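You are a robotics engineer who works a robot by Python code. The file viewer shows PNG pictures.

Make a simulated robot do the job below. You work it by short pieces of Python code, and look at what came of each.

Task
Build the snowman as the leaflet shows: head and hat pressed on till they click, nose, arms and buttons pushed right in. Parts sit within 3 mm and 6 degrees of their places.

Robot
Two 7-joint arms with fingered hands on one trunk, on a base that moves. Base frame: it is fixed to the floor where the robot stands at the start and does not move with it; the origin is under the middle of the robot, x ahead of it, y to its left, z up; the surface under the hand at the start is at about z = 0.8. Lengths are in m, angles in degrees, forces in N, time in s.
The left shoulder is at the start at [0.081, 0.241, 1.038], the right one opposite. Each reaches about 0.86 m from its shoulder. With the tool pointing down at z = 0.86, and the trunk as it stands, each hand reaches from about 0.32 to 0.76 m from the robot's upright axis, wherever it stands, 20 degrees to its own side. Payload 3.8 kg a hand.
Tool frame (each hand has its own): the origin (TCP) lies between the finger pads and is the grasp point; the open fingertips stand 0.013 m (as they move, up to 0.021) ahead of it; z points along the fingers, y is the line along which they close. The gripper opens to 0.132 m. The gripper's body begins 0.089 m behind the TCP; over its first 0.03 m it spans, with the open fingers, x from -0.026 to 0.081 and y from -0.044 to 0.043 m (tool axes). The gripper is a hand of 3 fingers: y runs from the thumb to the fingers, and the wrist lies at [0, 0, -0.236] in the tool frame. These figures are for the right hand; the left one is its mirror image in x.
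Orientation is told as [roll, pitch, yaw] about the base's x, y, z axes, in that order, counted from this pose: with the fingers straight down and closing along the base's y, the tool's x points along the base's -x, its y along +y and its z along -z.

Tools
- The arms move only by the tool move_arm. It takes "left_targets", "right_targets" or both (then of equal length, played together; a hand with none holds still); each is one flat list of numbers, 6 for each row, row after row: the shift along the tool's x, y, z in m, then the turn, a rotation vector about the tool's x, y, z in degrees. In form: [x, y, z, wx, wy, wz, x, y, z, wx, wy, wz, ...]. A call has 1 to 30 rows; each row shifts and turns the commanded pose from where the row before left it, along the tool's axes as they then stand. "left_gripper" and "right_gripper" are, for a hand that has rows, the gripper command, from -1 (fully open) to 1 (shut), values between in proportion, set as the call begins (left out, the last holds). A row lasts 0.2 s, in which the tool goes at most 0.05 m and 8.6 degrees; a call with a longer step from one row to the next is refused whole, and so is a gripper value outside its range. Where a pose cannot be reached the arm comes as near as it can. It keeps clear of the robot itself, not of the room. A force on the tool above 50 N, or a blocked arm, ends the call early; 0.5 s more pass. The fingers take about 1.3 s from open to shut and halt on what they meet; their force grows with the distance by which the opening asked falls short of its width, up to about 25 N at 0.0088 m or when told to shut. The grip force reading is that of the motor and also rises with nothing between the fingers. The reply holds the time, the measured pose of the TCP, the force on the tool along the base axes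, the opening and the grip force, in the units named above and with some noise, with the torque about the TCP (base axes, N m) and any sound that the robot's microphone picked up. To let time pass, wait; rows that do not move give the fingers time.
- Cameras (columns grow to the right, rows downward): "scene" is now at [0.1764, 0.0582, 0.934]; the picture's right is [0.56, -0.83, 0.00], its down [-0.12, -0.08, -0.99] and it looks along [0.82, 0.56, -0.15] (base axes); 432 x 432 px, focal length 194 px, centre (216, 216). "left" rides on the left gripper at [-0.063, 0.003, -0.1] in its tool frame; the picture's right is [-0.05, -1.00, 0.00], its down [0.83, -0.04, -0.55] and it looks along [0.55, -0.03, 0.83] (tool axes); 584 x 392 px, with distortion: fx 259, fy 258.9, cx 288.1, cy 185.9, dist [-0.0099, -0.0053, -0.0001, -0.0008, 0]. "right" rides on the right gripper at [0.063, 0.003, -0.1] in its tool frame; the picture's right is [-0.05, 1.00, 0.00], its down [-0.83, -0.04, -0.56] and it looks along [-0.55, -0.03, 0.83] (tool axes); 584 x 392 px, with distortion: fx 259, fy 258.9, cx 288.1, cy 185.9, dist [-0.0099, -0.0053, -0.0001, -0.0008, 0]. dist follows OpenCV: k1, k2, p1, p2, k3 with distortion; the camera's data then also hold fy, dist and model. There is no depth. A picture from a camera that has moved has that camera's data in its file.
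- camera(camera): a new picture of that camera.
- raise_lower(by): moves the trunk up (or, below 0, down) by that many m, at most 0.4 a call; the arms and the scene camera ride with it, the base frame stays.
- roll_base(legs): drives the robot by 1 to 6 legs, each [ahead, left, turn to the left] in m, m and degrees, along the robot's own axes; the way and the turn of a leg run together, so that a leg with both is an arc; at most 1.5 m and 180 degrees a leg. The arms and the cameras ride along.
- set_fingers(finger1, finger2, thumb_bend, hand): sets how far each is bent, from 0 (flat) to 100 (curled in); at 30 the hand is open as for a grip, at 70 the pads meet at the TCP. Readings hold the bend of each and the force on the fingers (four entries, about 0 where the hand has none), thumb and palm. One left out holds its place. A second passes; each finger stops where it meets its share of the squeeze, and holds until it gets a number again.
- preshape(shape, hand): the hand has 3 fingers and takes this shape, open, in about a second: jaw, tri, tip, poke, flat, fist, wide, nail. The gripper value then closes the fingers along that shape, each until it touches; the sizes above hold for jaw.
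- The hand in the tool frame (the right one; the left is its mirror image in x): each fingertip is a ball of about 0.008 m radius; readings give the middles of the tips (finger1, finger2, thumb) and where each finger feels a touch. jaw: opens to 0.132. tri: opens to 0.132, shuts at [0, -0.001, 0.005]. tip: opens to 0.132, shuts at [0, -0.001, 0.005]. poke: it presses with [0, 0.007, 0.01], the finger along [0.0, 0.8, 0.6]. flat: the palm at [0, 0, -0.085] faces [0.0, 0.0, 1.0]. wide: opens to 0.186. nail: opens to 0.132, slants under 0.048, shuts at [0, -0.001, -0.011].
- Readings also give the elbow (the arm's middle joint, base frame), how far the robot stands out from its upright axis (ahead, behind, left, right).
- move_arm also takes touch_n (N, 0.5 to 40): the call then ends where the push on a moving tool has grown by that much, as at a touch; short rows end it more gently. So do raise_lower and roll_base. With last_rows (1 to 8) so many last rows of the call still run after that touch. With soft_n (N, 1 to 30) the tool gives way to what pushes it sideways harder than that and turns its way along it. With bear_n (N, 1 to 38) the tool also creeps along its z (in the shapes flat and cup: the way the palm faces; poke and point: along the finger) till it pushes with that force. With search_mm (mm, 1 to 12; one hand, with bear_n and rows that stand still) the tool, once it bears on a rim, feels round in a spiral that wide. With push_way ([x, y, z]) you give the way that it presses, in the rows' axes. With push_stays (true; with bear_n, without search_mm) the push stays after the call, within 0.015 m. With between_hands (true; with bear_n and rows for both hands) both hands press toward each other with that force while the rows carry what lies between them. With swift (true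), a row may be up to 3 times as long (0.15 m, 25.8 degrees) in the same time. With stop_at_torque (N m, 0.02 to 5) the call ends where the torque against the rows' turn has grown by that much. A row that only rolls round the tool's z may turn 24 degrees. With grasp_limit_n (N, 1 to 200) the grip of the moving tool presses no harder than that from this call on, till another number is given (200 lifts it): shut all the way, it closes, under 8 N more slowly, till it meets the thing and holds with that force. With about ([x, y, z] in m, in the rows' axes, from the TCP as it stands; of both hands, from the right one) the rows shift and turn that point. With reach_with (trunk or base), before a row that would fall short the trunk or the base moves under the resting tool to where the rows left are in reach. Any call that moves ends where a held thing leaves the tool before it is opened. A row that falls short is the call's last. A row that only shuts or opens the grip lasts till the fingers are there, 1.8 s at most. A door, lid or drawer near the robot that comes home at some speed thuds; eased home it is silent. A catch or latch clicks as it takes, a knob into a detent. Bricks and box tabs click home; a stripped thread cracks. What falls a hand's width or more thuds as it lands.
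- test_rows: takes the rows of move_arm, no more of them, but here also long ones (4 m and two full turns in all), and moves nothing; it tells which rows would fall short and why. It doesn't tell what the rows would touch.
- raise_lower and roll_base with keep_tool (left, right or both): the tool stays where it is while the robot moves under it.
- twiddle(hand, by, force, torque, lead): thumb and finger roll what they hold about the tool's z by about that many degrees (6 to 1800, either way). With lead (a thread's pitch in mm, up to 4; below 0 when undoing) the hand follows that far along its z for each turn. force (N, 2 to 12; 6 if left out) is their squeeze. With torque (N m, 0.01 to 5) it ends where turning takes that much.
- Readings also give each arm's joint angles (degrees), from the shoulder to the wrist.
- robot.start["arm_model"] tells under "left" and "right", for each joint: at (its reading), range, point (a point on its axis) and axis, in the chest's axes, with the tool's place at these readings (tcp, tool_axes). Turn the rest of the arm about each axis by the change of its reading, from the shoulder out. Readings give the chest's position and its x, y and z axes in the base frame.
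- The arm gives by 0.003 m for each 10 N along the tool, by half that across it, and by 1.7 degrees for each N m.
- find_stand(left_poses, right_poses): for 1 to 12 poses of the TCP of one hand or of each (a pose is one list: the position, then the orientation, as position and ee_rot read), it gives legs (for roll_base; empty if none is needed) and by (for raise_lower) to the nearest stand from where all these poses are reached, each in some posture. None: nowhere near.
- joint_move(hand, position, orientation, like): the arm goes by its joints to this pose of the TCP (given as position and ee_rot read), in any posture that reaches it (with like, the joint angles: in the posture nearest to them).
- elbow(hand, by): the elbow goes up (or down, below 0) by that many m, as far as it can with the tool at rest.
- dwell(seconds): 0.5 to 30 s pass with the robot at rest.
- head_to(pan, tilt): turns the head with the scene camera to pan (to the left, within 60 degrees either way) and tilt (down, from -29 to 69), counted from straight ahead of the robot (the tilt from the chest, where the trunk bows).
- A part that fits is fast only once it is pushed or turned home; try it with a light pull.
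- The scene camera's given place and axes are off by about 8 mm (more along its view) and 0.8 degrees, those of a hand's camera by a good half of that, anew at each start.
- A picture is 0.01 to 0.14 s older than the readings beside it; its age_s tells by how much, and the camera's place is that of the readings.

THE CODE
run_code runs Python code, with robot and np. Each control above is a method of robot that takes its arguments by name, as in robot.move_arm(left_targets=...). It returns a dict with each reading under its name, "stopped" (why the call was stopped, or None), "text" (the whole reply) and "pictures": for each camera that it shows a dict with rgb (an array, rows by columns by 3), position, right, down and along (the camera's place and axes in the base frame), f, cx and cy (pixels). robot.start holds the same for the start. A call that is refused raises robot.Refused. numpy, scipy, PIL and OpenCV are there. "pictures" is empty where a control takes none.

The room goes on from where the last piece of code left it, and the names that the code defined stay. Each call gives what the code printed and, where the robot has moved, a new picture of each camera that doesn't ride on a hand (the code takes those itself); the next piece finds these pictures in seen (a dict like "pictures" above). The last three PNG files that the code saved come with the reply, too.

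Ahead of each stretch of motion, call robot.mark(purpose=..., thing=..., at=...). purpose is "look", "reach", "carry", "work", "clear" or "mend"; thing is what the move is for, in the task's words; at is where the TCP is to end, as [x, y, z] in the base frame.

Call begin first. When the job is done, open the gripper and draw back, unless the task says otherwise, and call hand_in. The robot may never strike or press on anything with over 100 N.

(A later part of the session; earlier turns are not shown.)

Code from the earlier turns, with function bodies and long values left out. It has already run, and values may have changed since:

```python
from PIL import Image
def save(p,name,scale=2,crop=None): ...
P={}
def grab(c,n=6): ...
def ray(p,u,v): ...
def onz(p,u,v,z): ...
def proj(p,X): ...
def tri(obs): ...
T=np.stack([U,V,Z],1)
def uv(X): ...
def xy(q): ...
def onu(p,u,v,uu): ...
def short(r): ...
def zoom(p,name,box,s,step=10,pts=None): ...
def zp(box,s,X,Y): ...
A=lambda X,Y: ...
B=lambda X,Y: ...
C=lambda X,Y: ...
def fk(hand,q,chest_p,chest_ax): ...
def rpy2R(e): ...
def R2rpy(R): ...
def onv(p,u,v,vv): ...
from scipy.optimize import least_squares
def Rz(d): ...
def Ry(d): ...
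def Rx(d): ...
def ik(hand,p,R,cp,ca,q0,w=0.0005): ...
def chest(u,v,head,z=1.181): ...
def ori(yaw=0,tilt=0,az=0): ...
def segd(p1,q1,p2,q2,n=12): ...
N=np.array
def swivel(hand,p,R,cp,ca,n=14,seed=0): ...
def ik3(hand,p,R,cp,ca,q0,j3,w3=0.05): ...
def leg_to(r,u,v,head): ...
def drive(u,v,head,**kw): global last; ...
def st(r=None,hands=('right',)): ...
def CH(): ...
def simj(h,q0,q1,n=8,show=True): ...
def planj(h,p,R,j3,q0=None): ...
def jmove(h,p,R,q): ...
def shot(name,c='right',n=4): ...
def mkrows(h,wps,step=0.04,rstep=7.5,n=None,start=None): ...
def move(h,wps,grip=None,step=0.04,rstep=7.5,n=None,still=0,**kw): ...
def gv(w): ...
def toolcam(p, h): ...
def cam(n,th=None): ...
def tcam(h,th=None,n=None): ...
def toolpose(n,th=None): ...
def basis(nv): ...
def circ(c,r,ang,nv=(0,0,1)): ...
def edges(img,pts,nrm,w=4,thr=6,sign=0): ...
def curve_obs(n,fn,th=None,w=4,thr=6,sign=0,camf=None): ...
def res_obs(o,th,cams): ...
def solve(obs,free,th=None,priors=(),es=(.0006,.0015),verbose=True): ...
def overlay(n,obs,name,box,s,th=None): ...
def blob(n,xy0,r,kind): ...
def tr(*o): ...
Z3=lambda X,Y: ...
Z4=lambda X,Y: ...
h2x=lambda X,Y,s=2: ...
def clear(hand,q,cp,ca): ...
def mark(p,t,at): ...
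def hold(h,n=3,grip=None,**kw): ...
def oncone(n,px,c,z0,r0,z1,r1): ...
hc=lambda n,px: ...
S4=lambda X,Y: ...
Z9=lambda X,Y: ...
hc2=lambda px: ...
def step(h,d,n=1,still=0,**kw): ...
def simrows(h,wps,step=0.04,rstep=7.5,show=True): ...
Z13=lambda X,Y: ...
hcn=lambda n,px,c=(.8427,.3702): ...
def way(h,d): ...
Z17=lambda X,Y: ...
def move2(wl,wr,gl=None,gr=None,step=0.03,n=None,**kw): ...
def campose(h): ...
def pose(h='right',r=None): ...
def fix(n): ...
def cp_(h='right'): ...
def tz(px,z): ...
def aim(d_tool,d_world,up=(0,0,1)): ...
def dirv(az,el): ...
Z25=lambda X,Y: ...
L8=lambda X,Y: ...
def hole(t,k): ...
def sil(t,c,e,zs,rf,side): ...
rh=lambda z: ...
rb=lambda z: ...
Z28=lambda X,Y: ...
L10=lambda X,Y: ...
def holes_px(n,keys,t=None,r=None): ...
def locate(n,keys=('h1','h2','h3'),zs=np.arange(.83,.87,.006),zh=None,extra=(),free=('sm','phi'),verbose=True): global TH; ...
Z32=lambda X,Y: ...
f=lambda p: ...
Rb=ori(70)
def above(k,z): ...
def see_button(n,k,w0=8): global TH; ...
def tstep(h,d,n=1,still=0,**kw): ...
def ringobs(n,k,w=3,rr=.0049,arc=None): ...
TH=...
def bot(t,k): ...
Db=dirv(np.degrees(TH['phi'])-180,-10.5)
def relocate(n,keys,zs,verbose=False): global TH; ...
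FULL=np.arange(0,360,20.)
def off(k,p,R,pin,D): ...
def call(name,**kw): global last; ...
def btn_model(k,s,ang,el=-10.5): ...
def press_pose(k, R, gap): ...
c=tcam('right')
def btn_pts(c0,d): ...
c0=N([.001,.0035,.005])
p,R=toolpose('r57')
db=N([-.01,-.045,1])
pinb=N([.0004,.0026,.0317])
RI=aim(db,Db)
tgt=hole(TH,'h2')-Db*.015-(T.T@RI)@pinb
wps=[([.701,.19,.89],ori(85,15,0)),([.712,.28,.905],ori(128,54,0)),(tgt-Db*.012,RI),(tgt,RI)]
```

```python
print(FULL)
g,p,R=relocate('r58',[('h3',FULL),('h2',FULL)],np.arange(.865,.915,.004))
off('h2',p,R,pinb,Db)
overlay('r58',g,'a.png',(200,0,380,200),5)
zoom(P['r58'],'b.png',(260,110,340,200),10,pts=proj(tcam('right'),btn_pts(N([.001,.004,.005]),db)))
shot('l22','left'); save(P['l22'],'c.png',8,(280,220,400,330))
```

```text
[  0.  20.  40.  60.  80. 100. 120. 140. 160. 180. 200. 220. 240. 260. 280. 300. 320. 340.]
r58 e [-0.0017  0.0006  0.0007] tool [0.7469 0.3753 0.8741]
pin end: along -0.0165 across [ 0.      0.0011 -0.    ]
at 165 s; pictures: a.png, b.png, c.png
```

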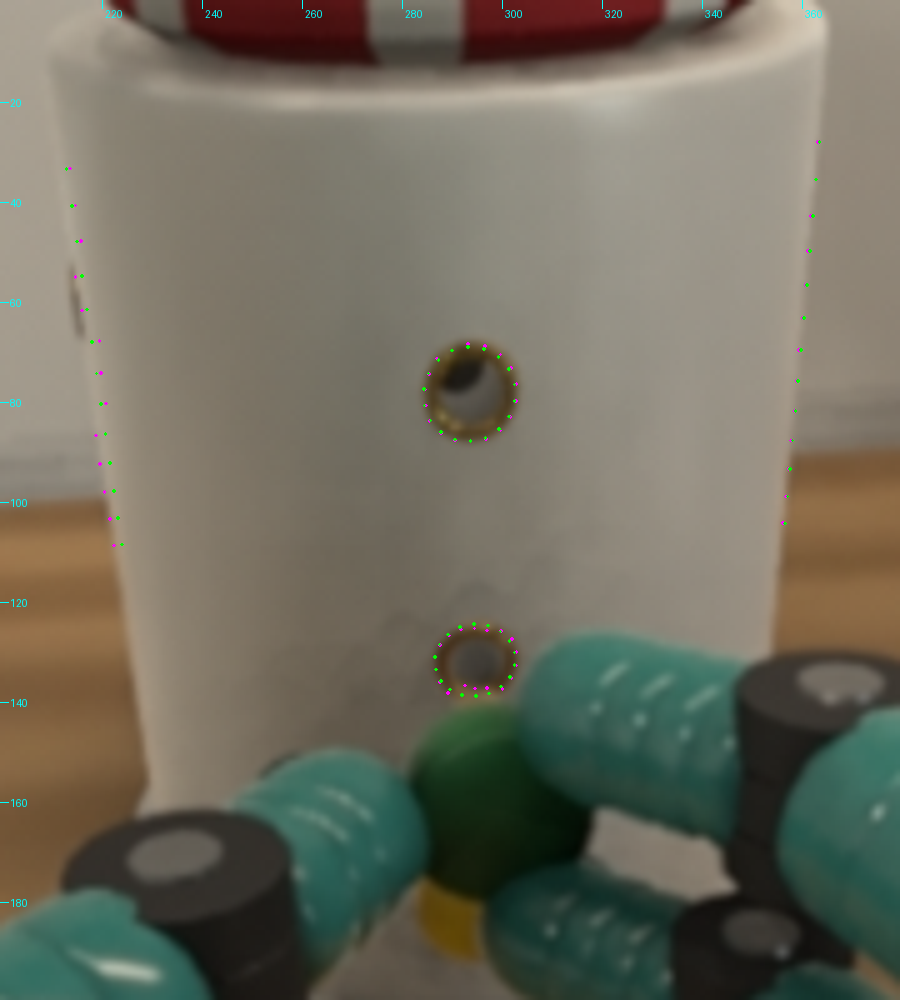

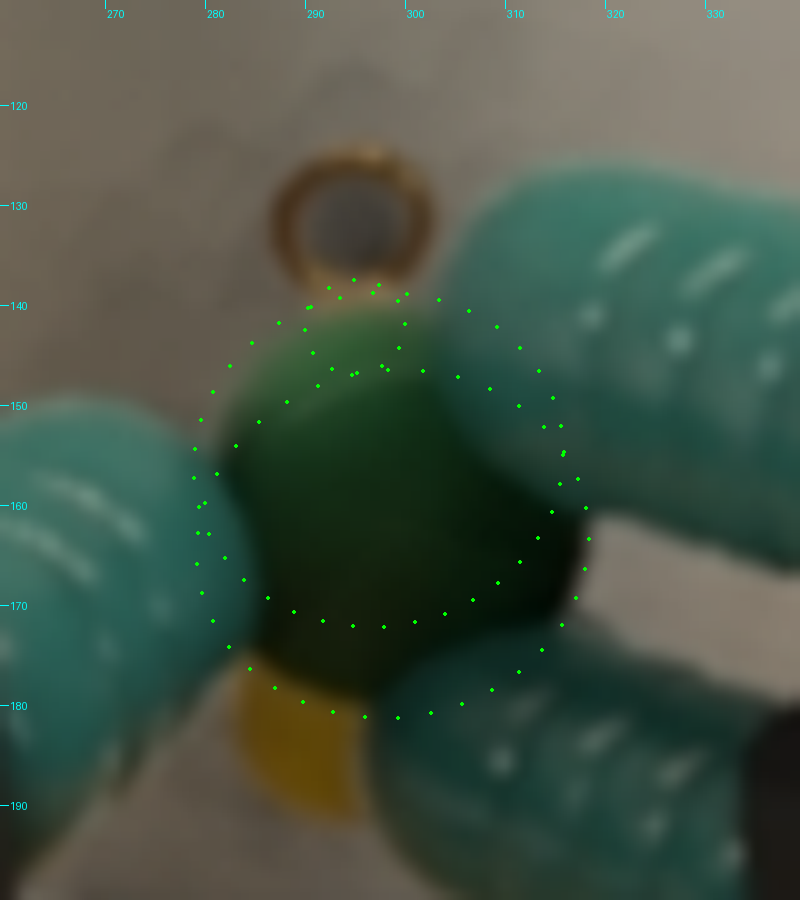

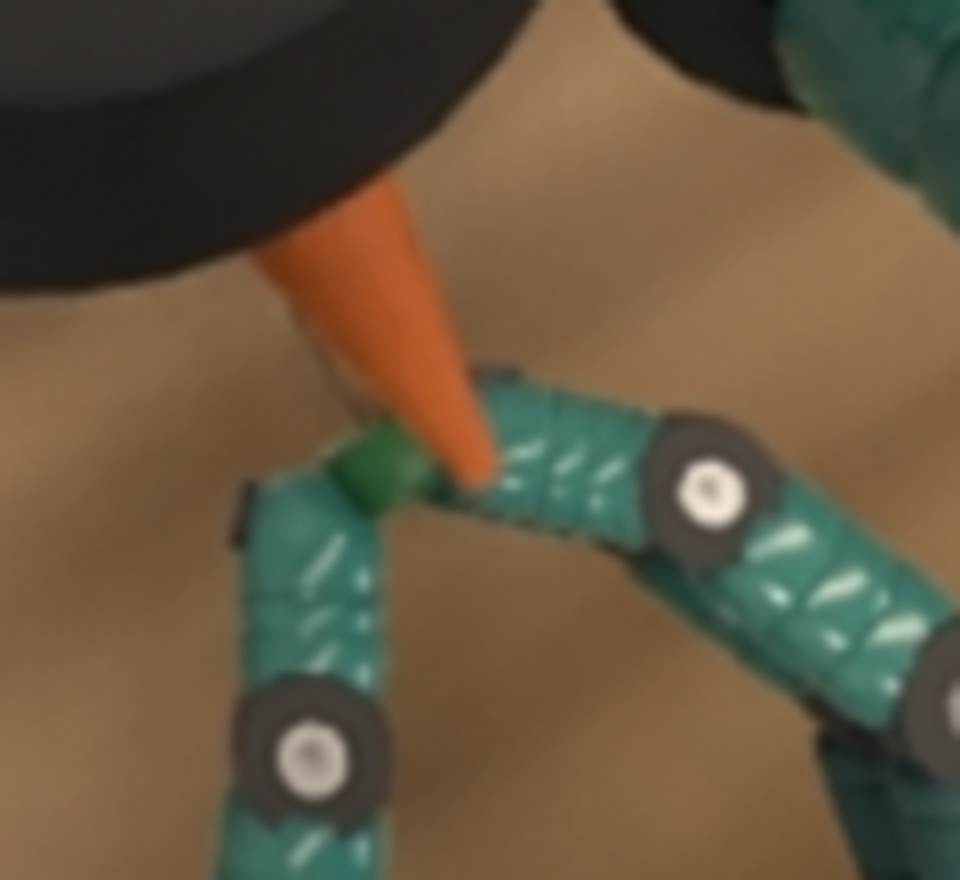

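```python
step('right',Db*.0145+N([0,-.0010,0]),n=2,still=1); st()
shot('r59'); g,p,R=relocate('r59',[('h3',FULL)],np.arange(.865,.915,.004))
off('h2',p,R,pinb,Db)
zoom(P['r59'],'a.png',(260,110,340,200),10,pts=proj(tcam('right'),btn_pts(N([.001,.004,.005]),db)[72:]))
```

```text
[ move_arm ] right_touch : [[0.0069, 0.0099, 0.0052], [-0.0076, 0.0068, 0.0052], [0.0006, -0.0058, 0.0056]]
t 165.6 base [0.2096 0.4439] 12.2 chest z 1.1829 stops 1
right tcp [0.7651 0.375  0.8723] z [ 0.981 -0.07  -0.178] y [-0.069 -0.998  0.014] F [0.2 0.6 0.5] Tq [0.02 0.   0.  ]
   q [89.1, 32.2, -126.2, 108.1, 5.1, -103.9, -124.1] elbow [0.607 0.218 1.147] clr 0.071 table
   w 0.0072 gf 7.0 tip bend [67.0, 69.0, 68.0] ff [5.4, 2.3, 0.0, 0.0, 5.3, 0.0] tips [[0.0122, 0.0128, 0.0057], [-0.0123, 0.0091, 0.0049], [0.0001, -0.0123, 0.004]]
r59 e [-0.0011  0.0005  0.0004] tool [0.7615 0.3728 0.8721]
pin end: along -0.0017 across [ 0.0001 -0.0011  0.0006]
at 166 s; pictures: scene, a.png
```

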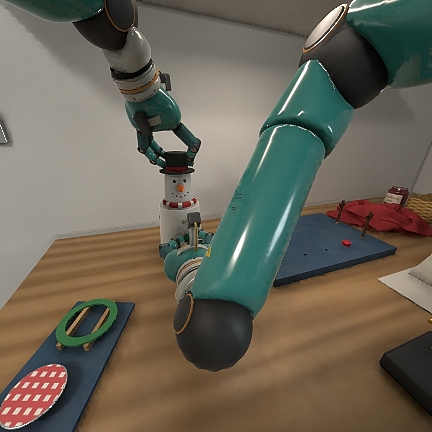

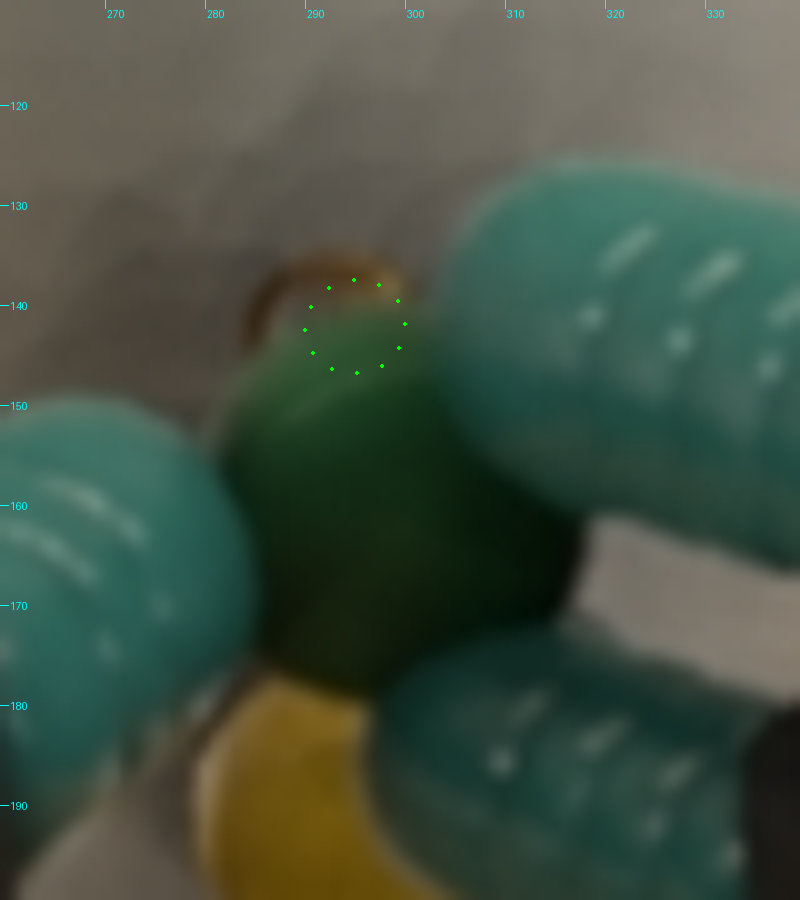

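```python
mark('work','green button',hole(TH,'h2')-Db*.014)
R=pose('right')[1]
rows=[np.r_[R.T@xy(Db*.001+N([0,.0009,-.0005])),0,0,0]]+[np.r_[R.T@xy(Db*.003),0,0,0]]*6
r=call('move_arm',right_targets=[float(x) for x in np.ravel(rows)],touch_n=4); st()
shot('r60'); g,p,R=relocate('r60',[('h3',FULL)],np.arange(.875,.915,.004))
off('h2',p,R,pinb,Db)
zoom(P['r60'],'a.png',(240,90,360,210),7)
```

```text
[ move_arm ] right_touch : [[0.0099, 0.0102, 0.0069], [-0.007, 0.0071, 0.0043], [-0.0005, -0.005, 0.0045]]
t 167.3 base [0.2096 0.4439] 12.2 chest z 1.1811 stops 1
right tcp [0.7817 0.3747 0.8659] z [ 0.981 -0.07  -0.178] y [-0.069 -0.998  0.014] F [-3.  -1.2  2.4] Tq [-0.04 -0.04 -0.04]
   q [88.8, 32.1, -126.3, 104.4, 4.8, -100.4, -124.4] elbow [0.608 0.221 1.148] clr 0.063 table
   w 0.0073 gf 7.4 tip bend [67.0, 69.0, 68.0] ff [7.9, 2.0, 0.0, 0.1, 6.0, 0.0] tips [[0.0122, 0.0128, 0.0057], [-0.0123, 0.0091, 0.0049], [0.0001, -0.0123, 0.004]]
r60 e [-0.001  -0.0003  0.0016] tool [0.7791 0.3732 0.8666]
pin end: along 0.0166 across [-0.0003 -0.0002 -0.0015]
at 167 s; pictures: scene, a.png
```

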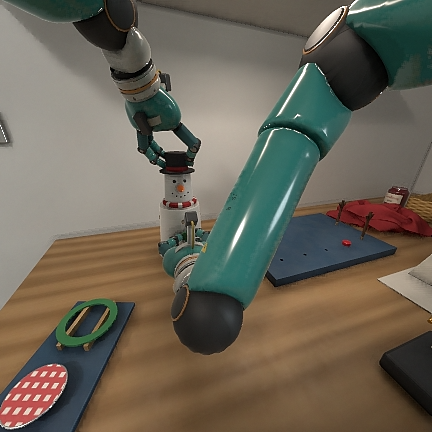

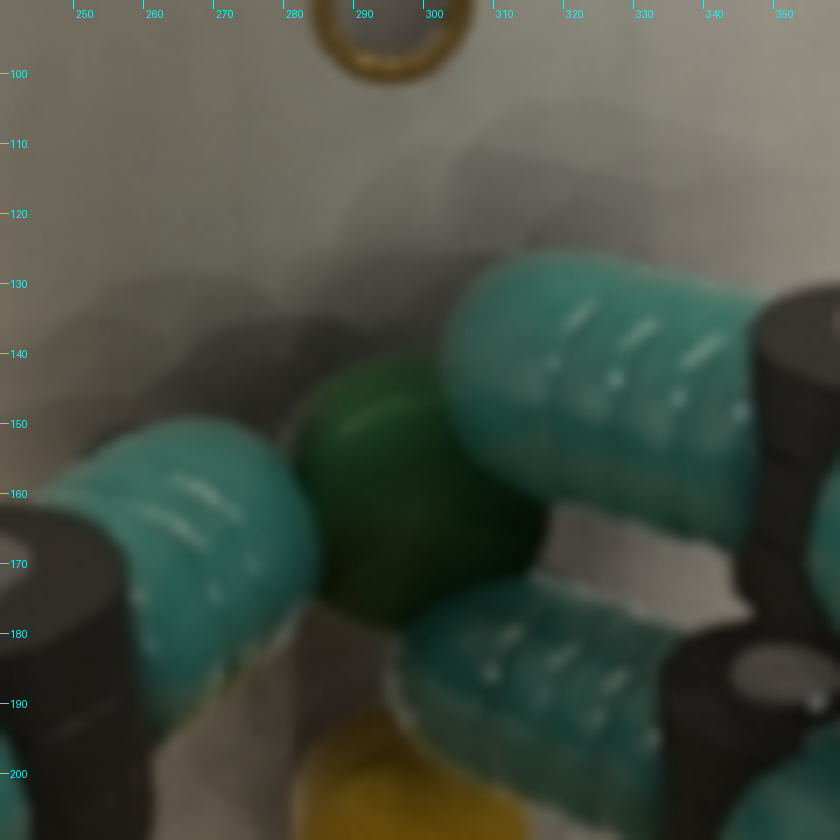

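```python
def press_pose(k,R,gap,cp=(-.0105,.0075,.0143)):
    return hole(TH,k)-Db*(.009+gap)-R@N(cp)
hold('right',1,grip=gv(.02))
p,R=pose('right'); Rt=T.T@R; p=uv(p)
step('right',-Db*.012+N([0,0,.001]),n=2)
RP=aim([0,-.025,1],Db)
move('right',[(press_pose('h2',T.T@RP,.003),RP)],n=3,grip=gv(.003),still=1); st()
shot('r61'); g,p,R=relocate('r61',[('h3',FULL)],np.arange(.875,.915,.004))
print('hole in tool',R.T@(hole(TH,'h2')-Db*.009-p))
zoom(P['r61'],'a.png',(240,90,360,210),7,pts=proj(cam('r61'),btn_model('h2',.009,np.arange(0,360,15.))))
```

```text
[ move_arm ] right_mean force : [-1.32 -0.1   0.76]
t 170.6 base [0.2096 0.4439] 12.2 chest z 1.1805 stops 1
right tcp [0.7712 0.3781 0.8798] z [ 0.982 -0.052 -0.18 ] y [-0.052 -0.999  0.003] F [-0.2  0.1  0.5] Tq [-0.01 -0.01  0.02]
   q [91.3, 32.9, -127.0, 109.1, 5.3, -102.3, -123.4] elbow [0.611 0.221 1.158] clr 0.078 table
   w 0.0028 gf 0.0 tip bend [69.0, 69.0, 69.0] ff [0.0, 0.0, 0.1, 0.1, 0.1, 0.0] tips [[0.012, 0.0106, 0.0054], [-0.0112, 0.0086, 0.0051], [-0.0006, -0.0097, 0.0043]]
r61 e [-0.0004 -0.0007  0.0004] tool [0.768  0.3758 0.88  ]
hole in tool [-0.0091  0.0056  0.0195]
at 171 s; pictures: scene, a.png
```

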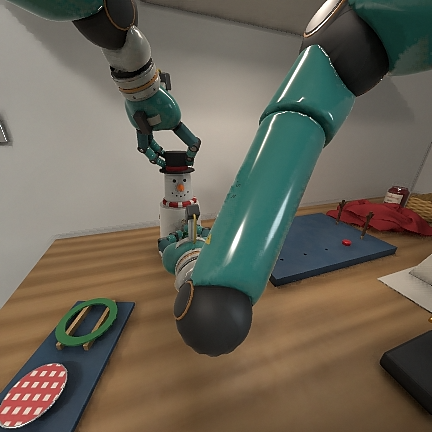

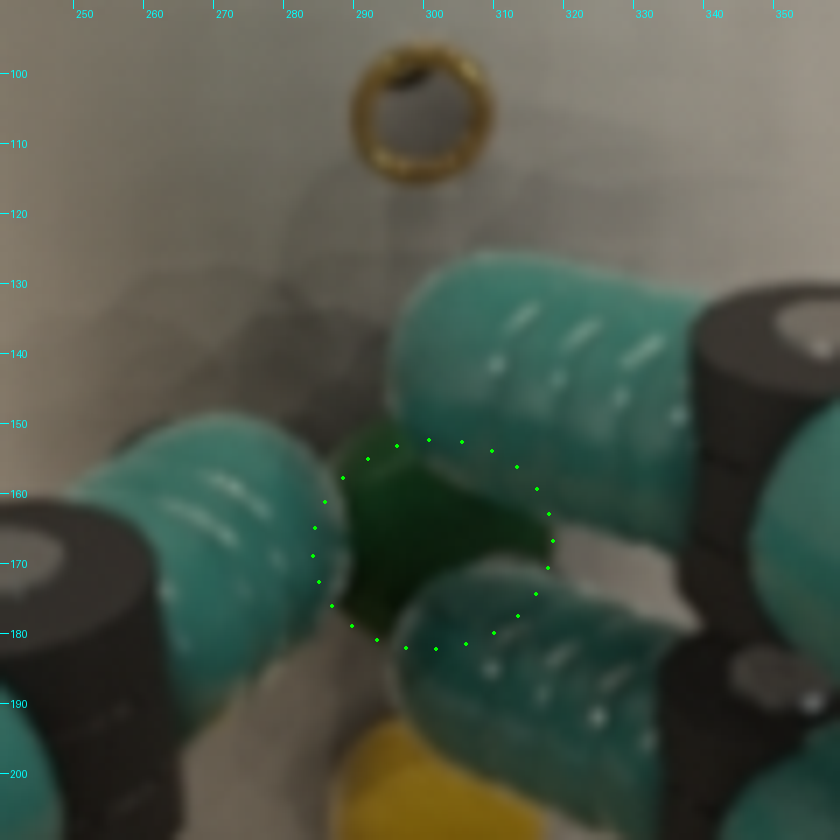

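```python
r=tstep('right',[0,-.001,.003],still=6,bear_n=16,push_way=way('right',Db)); st()
print([l for l in r['text'].split('\n') if 'sound' in l.lower() or 'click' in l.lower()])
print(r['text'][:600])
shot('r62'); g,p,R=relocate('r62',[('h3',FULL)],np.arange(.875,.915,.004))
print('hole in tool',R.T@(hole(TH,'h2')-p))
zoom(P['r62'],'a.png',(240,90,360,210),7,pts=proj(cam('r62'),btn_model('h2',.009,np.arange(0,360,15.))))
```

```text
[ move_arm ] right_mean force : [-14.72  -3.48   5.6 ]
   [ move_arm ] right_touch : [None, [-0.0074, 0.0058, 0.0139], None]
t 172.3 base [0.2095 0.4438] 12.2 chest z 1.18 stops 1
right tcp [0.7762 0.377  0.8799] z [ 0.981 -0.057 -0.184] y [-0.057 -0.998  0.006] F [-17.4  -3.4   7.3] Tq [-0.1   0.07 -0.13]
   q [91.3, 33.0, -126.8, 107.8, 5.8, -100.9, -123.8] elbow [0.609 0.219 1.159] clr 0.077 table
   w 0.0032 gf 0.0 tip bend [69.0, 70.0, 69.0] ff [0.1, 17.9, 0.0, 0.0, 0.1, 0.0] tips [[0.012, 0.0106, 0.0054], [-0.012, 0.0082, 0.0048], [-0.0001, -0.0108, 0.0045]]
[]
time: 172.3
left_position: [0.6191, 0.6824, 1.0238]
left_ee_rot: [1.3, -41.5, -11.7]
left_ft_force: [5.6, 1.0, 17.6]
left_mean force: [4.38, 1.79, 17.3]
left_still pressing with: 18
left_wrist_torque: [0.19, -0.03, 0.02]
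left_grip_width: 0.0426
left_grip_force: 21.8
left_shape: jaw
left_bend: [58.0, 58.0, 57.0]
left_finger forces: [11.1, 20.8, 0.0, 0.1, 20.2, 0.0]
left_fingertips: [[-0.0117, 0.0281, 0.0047], [0.0117, 0.0279, 0.0043], [-0.0005, -0.0295, 0.0024]]
left_touch: [[-0.0103, 0.0237, 0.0033], [0.0126, 0.025, 0.0078], [0.0, -0.0233, 0.0028]]
left_joint angles: [105.9, 13.7, -84.6, 57.2,
r62 e [-0.0018 -0.0003  0.0007] tool [0.7733 0.375  0.8795]
hole in tool [-0.0096  0.0047  0.0232]
at 172 s; pictures: scene, a.png
```

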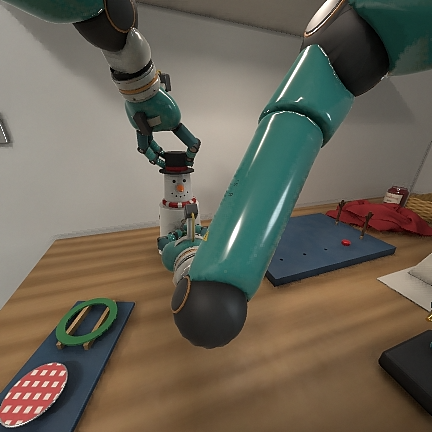

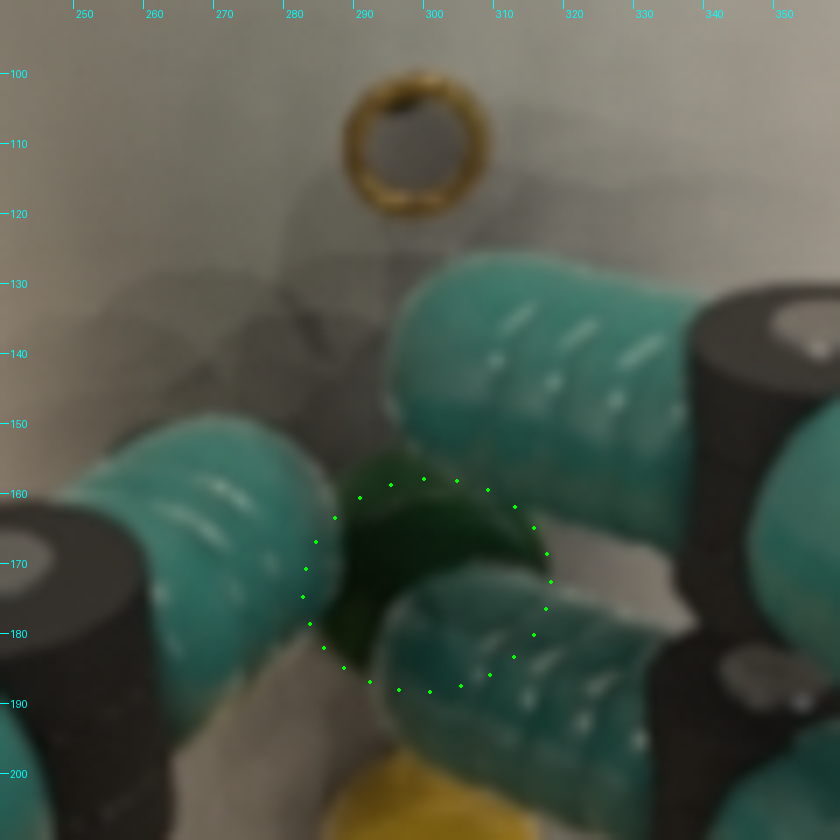

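```python
mark('work','green button, light pull check',hole(TH,'h2')-Db*.015)
p,R=pose('right'); p=uv(p)
step('right',-Db*.008,n=2)
hold('right',1,grip=gv(.024))
shot('r63'); g,p,R=relocate('r63',[('h3',FULL)],np.arange(.875,.915,.004))
def fit_btn(n,k,arc=np.arange(0,360,12.)):
    c=cam(n); out=[]
    x=N([.009,0,0.])
    d=Db; a,b=basis(d)
    for w in (4,2.5,2):
        f=lambda x,e=0: circ(hole(TH,k)-d*x[0]+a*x[1]+b*x[2],.0093,arc+e,d)
        A=proj(c,f(x)); B=proj(c,f(x,.5)); t=B-A; t/=np.linalg.norm(t,axis=1)[:,None]; nr=np.stack([t[:,1],-t[:,0]],1)
        e,ok=edges(P[n]['rgb'],A,nr,w,4,0)
        x=least_squares(lambda x:np.r_[((proj(c,f(x))-e)*nr).sum(1)[ok],x[1:]/.0004],x,loss='soft_l1',f_scale=.5,x_scale=.001).x
    return x
from scipy.optimize import least_squares
print(fit_btn('r63','h2'))
zoom(P['r63'],'a.png',(240,90,360,210),7,pts=proj(cam('r63'),btn_model('h2',.009,np.arange(0,360,15.))))
```

```text
[ move_arm ] right_touch : [None, [-0.0061, 0.0073, 0.0163], None]
   [ move_arm ] right_mean force : [-0.23 -0.22  0.23]
r63 e [-0.0009  0.0004  0.0003] tool [0.7712 0.3763 0.88  ]
[ 0.0088  0.0001 -0.0002]
at 174 s; pictures: scene, a.png
```

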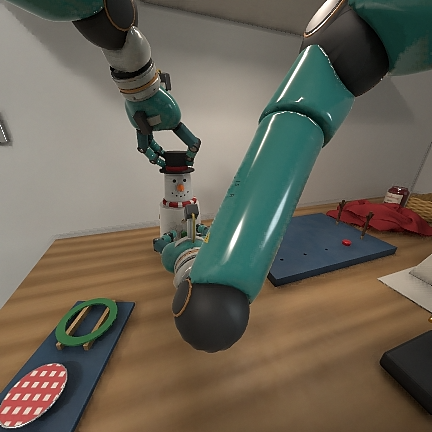

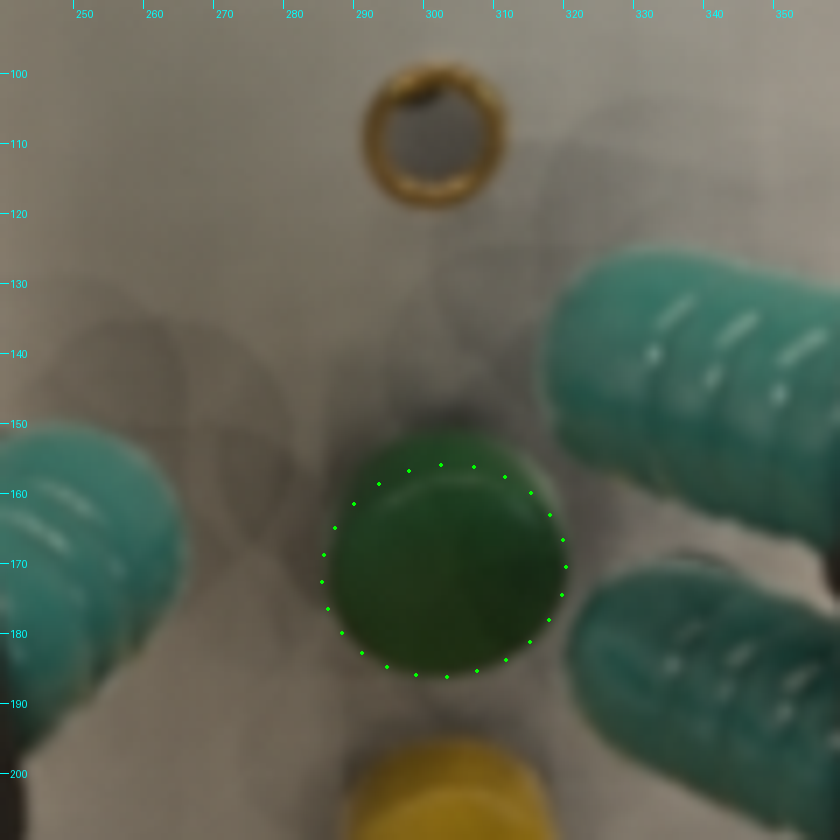

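```python
p,R=toolpose('r63'); b=hole(TH,'h2')-Db*.0088
print(R.T@(b-p))
tg=b-R@N([.0003,.0022,.0062])
move('right',[(tg-Db*.007,None),(tg,None)],n=3,still=1); st()
shot('r64'); g,p,R=relocate('r64',[('h3',FULL)],np.arange(.875,.915,.004))
print(R.T@(b-p), fit_btn('r64','h2'))
zoom(P['r64'],'a.png',(240,90,360,210),7,pts=proj(cam('r64'),btn_model('h2',.009,np.arange(0,360,15.))))
```

```text
[-0.0096  0.0064  0.0165]
   [ move_arm ] right_touch : [[0.0162, 0.0172, 0.0137], None, None]
t 175.3 base [0.2096 0.4439] 12.2 chest z 1.1808 stops 1
right tcp [0.7844 0.3754 0.8693] z [ 0.982 -0.052 -0.18 ] y [-0.052 -0.999  0.003] F [-1.1 -0.6  0.4] Tq [ 0.01 -0.01  0.  ]
   q [90.1, 32.6, -127.5, 105.3, 4.5, -99.5, -123.1] elbow [0.609 0.219 1.154] clr 0.066 table
   w 0.0245 gf 0.1 tip bend [63.0, 63.0, 63.0] ff [0.4, 0.0, 0.0, 0.0, 0.1, 0.0] tips [[0.0128, 0.0188, 0.0054], [-0.0119, 0.0195, 0.0048], [0.0002, -0.0214, 0.0046]]
r64 e [-0.0018 -0.0015 -0.0009] tool [0.7807 0.3731 0.8686]
[-0.0002  0.0037  0.0051] [ 0.0091  0.0004 -0.0002]
at 175 s; pictures: scene, a.png
```

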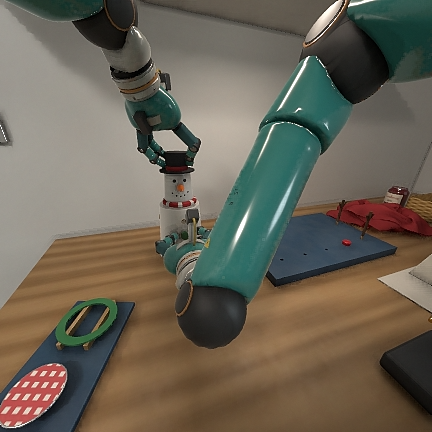

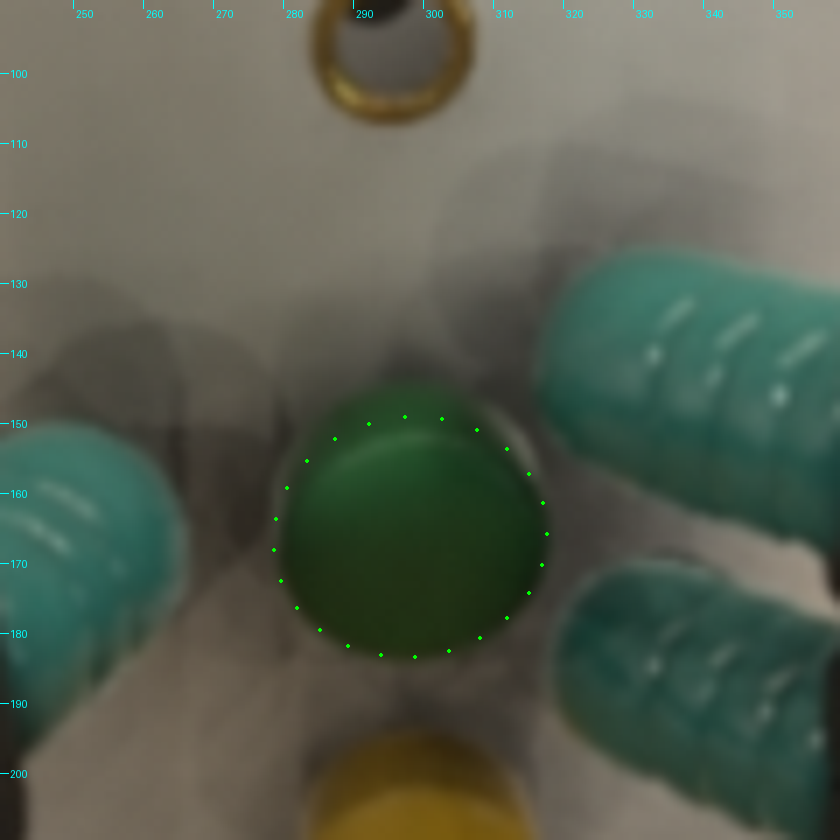

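```python
r=tstep('right',[0,.0007,-.0012],still=3,grip=1,grasp_limit_n=8)
hold('right',3); st()
shot('r65'); g,p,R=relocate('r65',[('h3',FULL)],np.arange(.875,.915,.004))
step('right',-Db*.003,n=2,still=3); st()
shot('r66'); g,p2,R=relocate('r66',[('h3',FULL)],np.arange(.875,.915,.004))
print('hand moved',(p2-p)@Db)
im=Image.new('RGB',(1400,700))
for i,n in enumerate(['r65','r66']):
    zoom(P[n],'a.png',(250,100,350,200),7,pts=proj(cam(n),btn_model('h2',.009,np.arange(0,360,15.)))); im.paste(Image.open('a.png'),(700*i,0))
im.save('a.png')
```

```text
[ move_arm ] right_mean force : [-2.86 -1.56  1.25]
   [ move_arm ] right_touch : [[0.0168, 0.014, 0.0151], None, [0.0004, -0.0078, 0.0059]]
   [ move_arm ] right_mean force : [-4.28 -2.91  1.45]
   [ move_arm ] right_touch : [[0.0132, 0.0098, 0.0114], [-0.0063, 0.0061, 0.0072], [0.0014, -0.0071, 0.0043]]
t 177.4 base [0.2096 0.4439] 12.2 chest z 1.1808 stops 1
right tcp [0.7819 0.3727 0.8672] z [ 0.982 -0.055 -0.181] y [-0.056 -0.998  0.002] F [-4.3 -2.7  1.3] Tq [ 0.06 -0.05 -0.11]
   q [89.9, 32.7, -127.6, 105.6, 4.4, -100.0, -122.8] elbow [0.61 0.22 1.15] clr 0.065 table
   w 0.0092 gf 7.6 tip bend [67.0, 69.0, 67.0] ff [7.5, 1.9, 0.0, 0.0, 5.8, 0.0] tips [[0.0122, 0.012, 0.0054], [-0.0121, 0.0116, 0.0039], [0.0002, -0.0142, 0.0037]]
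r65 e [-0.0008 -0.0008  0.0009] tool [0.7784 0.3702 0.8674]
   [ move_arm ] right_mean force : [ 0.07 -1.02 -0.38]
   [ move_arm ] right_touch : [[0.0088, 0.0078, 0.0084], [-0.0079, 0.0067, 0.0065], [0.0006, -0.0073, 0.0051]]
t 178.5 base [0.2096 0.4439] 12.2 chest z 1.1808 stops 1
right tcp [0.7811 0.3737 0.8684] z [ 0.982 -0.053 -0.18 ] y [-0.054 -0.999  0.003] F [-0.7 -1.  -0.4] Tq [-0.   -0.01 -0.03]
   q [90.1, 32.8, -127.6, 106.0, 4.4, -100.1, -122.9] elbow [0.612 0.219 1.15 ] clr 0.066 table
   w 0.009 gf 5.9 tip bend [67.0, 69.0, 67.0] ff [4.8, 2.1, 0.0, 0.0, 4.4, 0.0] tips [[0.0122, 0.012, 0.0054], [-0.0121, 0.0116, 0.0039], [0.0002, -0.0142, 0.0037]]
r66 e [-0.0012 -0.0009  0.0005] tool [0.7777 0.3714 0.8684]
hand moved -0.0008681142691231451
at 179 s; pictures: scene, a.png
```

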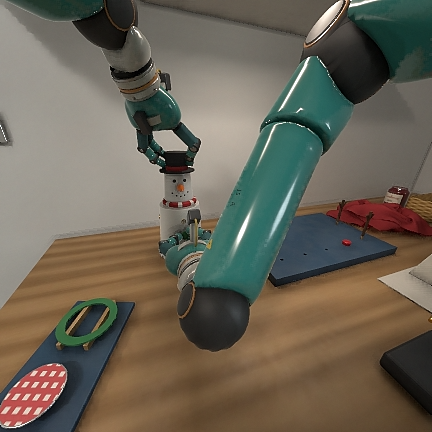

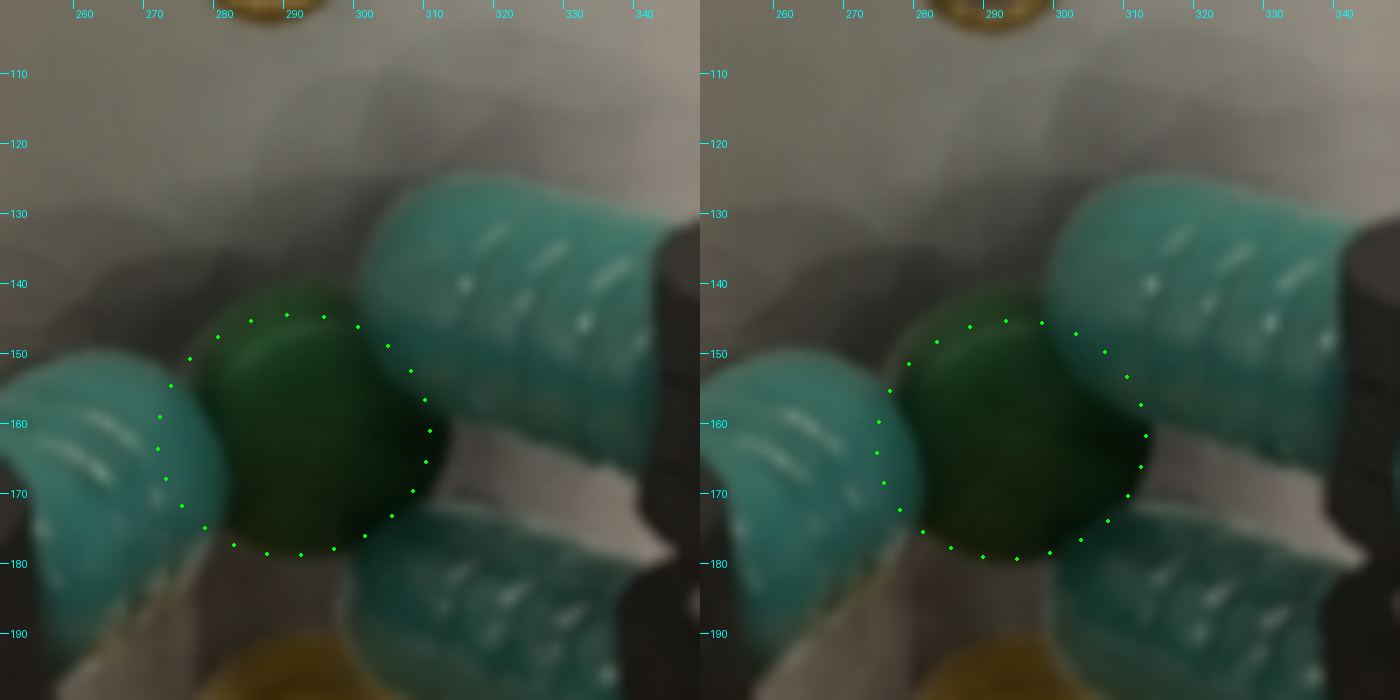

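```python
step('right',-Db*.003,n=2,still=3); st()
shot('r67'); g,p3,R=relocate('r67',[('h3',FULL)],np.arange(.875,.915,.004))
print('hand moved',(p3-p2)@Db)
im=Image.new('RGB',(1400,700))
for i,n in enumerate(['r66','r67']):
    zoom(P[n],'a.png',(250,100,350,200),7,pts=proj(cam(n),btn_model('h2',.009,np.arange(0,360,15.)))); im.paste(Image.open('a.png'),(700*i,0))
im.save('a.png')
```

```text
[ move_arm ] right_mean force : [ 0.58 -0.78 -0.46]
   [ move_arm ] right_touch : [[0.007, 0.0064, 0.0057], [-0.0059, 0.007, 0.0067], [-0.0002, -0.0072, 0.0048]]
t 179.6 base [0.2096 0.4439] 12.2 chest z 1.1808 stops 1
right tcp [0.7783 0.3737 0.8694] z [ 0.982 -0.053 -0.18 ] y [-0.054 -0.999  0.003] F [ 0.6 -0.7 -0.2] Tq [ 0.01  0.05 -0.03]
   q [90.1, 32.8, -127.5, 106.6, 4.4, -100.7, -122.9] elbow [0.612 0.219 1.15 ] clr 0.067 table
   w 0.0082 gf 6.1 tip bend [67.0, 69.0, 67.0] ff [3.9, 2.2, 0.0, 0.0, 4.1, 0.0] tips [[0.0122, 0.012, 0.0054], [-0.0121, 0.0116, 0.0039], [0.0002, -0.0142, 0.0037]]
r67 e [-0.0023 -0.0009  0.0005] tool [0.7744 0.3714 0.8695]
hand moved -0.0034578131895953122
at 180 s; pictures: scene, a.png
```

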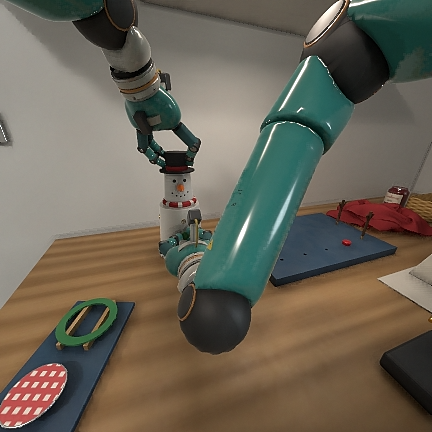

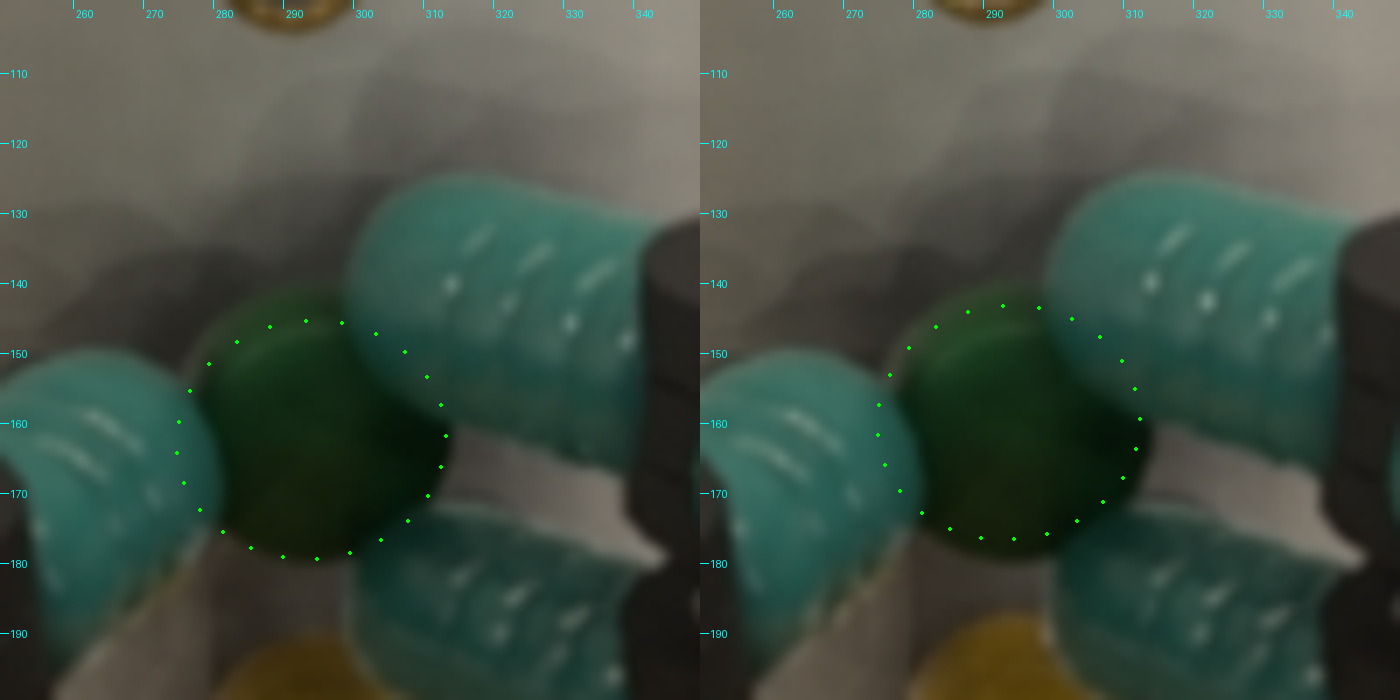

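```python
mark('work','green button',hole(TH,'h2')-Db*.014)
r=step('right',Db*.006,n=2,still=3,bear_n=7,push_way=way('right',Db)); st()
hold('right',1,grip=gv(.026))
shot('r68'); g,p,R=relocate('r68',[('h3',FULL)],np.arange(.875,.915,.004))
print(fit_btn('r68','h2'), R.T@(hole(TH,'h2')-Db*.0088-p))
zoom(P['r68'],'a.png',(240,90,360,210),7,pts=proj(cam('r68'),btn_model('h2',.009,np.arange(0,360,15.))))
```

```text
[ move_arm ] right_mean force : [-9.21 -2.66  2.52]
   [ move_arm ] right_touch : [[0.0131, 0.0081, 0.0115], [-0.0071, 0.0065, 0.0065], [-0.0001, -0.0076, 0.0049]]
t 180.8 base [0.2096 0.4439] 12.2 chest z 1.1808 stops 1
right tcp [0.782  0.3723 0.8683] z [ 0.982 -0.055 -0.179] y [-0.056 -0.998  0.003] F [-7.5 -1.7  1.4] Tq [-0.02 -0.1  -0.08]
   q [89.9, 32.6, -127.5, 105.5, 4.4, -100.0, -123.0] elbow [0.61  0.217 1.153] clr 0.065 table
   w 0.0089 gf 8.1 tip bend [68.0, 69.0, 67.0] ff [12.2, 3.0, 0.1, 0.0, 6.1, 0.0] tips [[0.0116, 0.012, 0.0058], [-0.0121, 0.0116, 0.0039], [0.0002, -0.0142, 0.0037]]
   [ move_arm ] right_mean force : [-0.26 -0.5   0.18]
r68 e [-0.0011 -0.0019  0.001 ] tool [0.7777 0.3713 0.8678]
[ 0.0091  0.0005 -0.0004] [0.0011 0.0017 0.0078]
at 183 s; pictures: scene, a.png
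```

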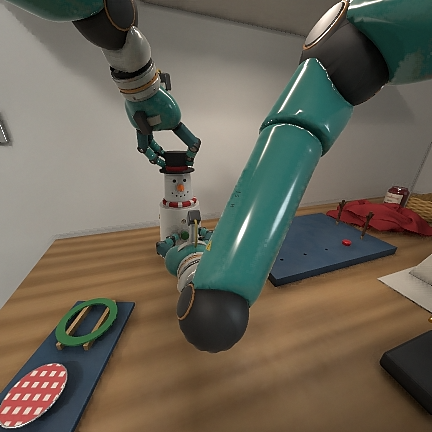

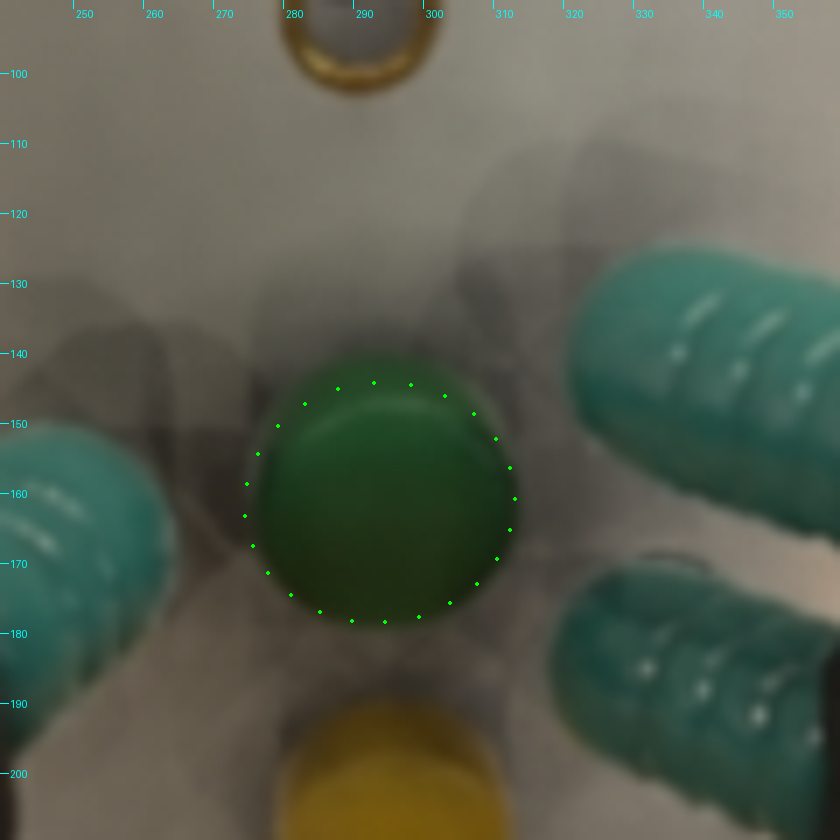

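```python
p=uv(pose('right')[0])
wps=[(p-Db*.03+N([0,-.002,.002]),None),([.715,.27,.915],ori(125,52,0)),([.703,.11,.91],ori(80,12,0)),(above('red',.885)+N([0,.012,0]),Rb),(above('red',.865),Rb)]
print(simrows('right',wps))
```

```text
[0.741 0.354 0.884] [  90.   38. -125.  118.    5. -106. -118.] 0.0 0.0 0.081 gun
   [0.733 0.331 0.897] [  90.   47. -120.  125.    7. -101. -110.] 0.0 0.0 0.079 gun
   [0.726 0.309 0.908] [  90.   57. -116.  132.   10.  -94. -104.] 0.0 0.0 0.081 gun
   [0.719 0.285 0.914] [  90.   67. -112.  136.   13.  -84.  -97.] 0.0 0.0 0.083 gun
   [0.712 0.256 0.915] [  91.   76. -110.  138.   20.  -75.  -93.] 0.0 0.0 0.093 gun
   [0.707 0.224 0.914] [  93.   83. -108.  135.   36.  -67.  -94.] 0.0 0.0 0.104 leafTop
   [0.706 0.186 0.913] [  95.   90. -107.  130.   53.  -59. -100.] 0.0 0.0 0.101 leafTop
   [0.704 0.142 0.911] [  96.   95. -107.  121.   73.  -55. -112.] 0.0 0.0 0.089 leafTop
   [0.702 0.084 0.908] [  95.   99. -108.  110.   91.  -56. -126.] 0.0 0.0 0.075 leafTop
   [0.701 0.002 0.891] [  90.   98. -109.   94.  105.  -59. -141.] 0.0 0.0 0.067 leafTop
   [ 0.701 -0.022  0.865] [  86.   96. -110.   88.  109.  -57. -146.] 0.0 0.0 0.053 leafTop
(0.053, 'leafTop')
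at 183 s; pictures: none, as the robot has not moved
```

```python
mark('reach','red button',above('red',.835))
move('right',wps,grip=gv(.028),still=1); st()
shot('r69'); g=see_button('r69','red'); save(P['r69'],'a.png',2)
```

```text
t 187.8 base [0.2097 0.4439] 12.2 chest z 1.1816 stops 1
right tcp [ 0.7095 -0.0191  0.8636] z [-0.008  0.003 -1.   ] y [-0.941  0.337  0.009] F [ 0.5  0.2 -0.6] Tq [ 0.02 -0.01  0.  ]
   q [84.4, 93.7, -108.1, 85.5, 109.6, -57.7, -147.1] elbow [ 0.458 -0.051  1.25 ] clr 0.055 leafTop
   w 0.0279 gf 0.0 tip bend [61.0, 62.0, 61.0] ff [0.0, 0.1, 0.0, 0.0, 0.1, 0.0] tips [[0.0123, 0.0214, 0.0055], [-0.012, 0.0217, 0.0052], [-0.0001, -0.0227, 0.0046]]
r69 e [-0.0008  0.0004  0.0013] tool [ 0.7075 -0.0189  0.8649] button in tool [0.005  0.0067 0.035 ]
at 188 s; pictures: scene, a.png
```

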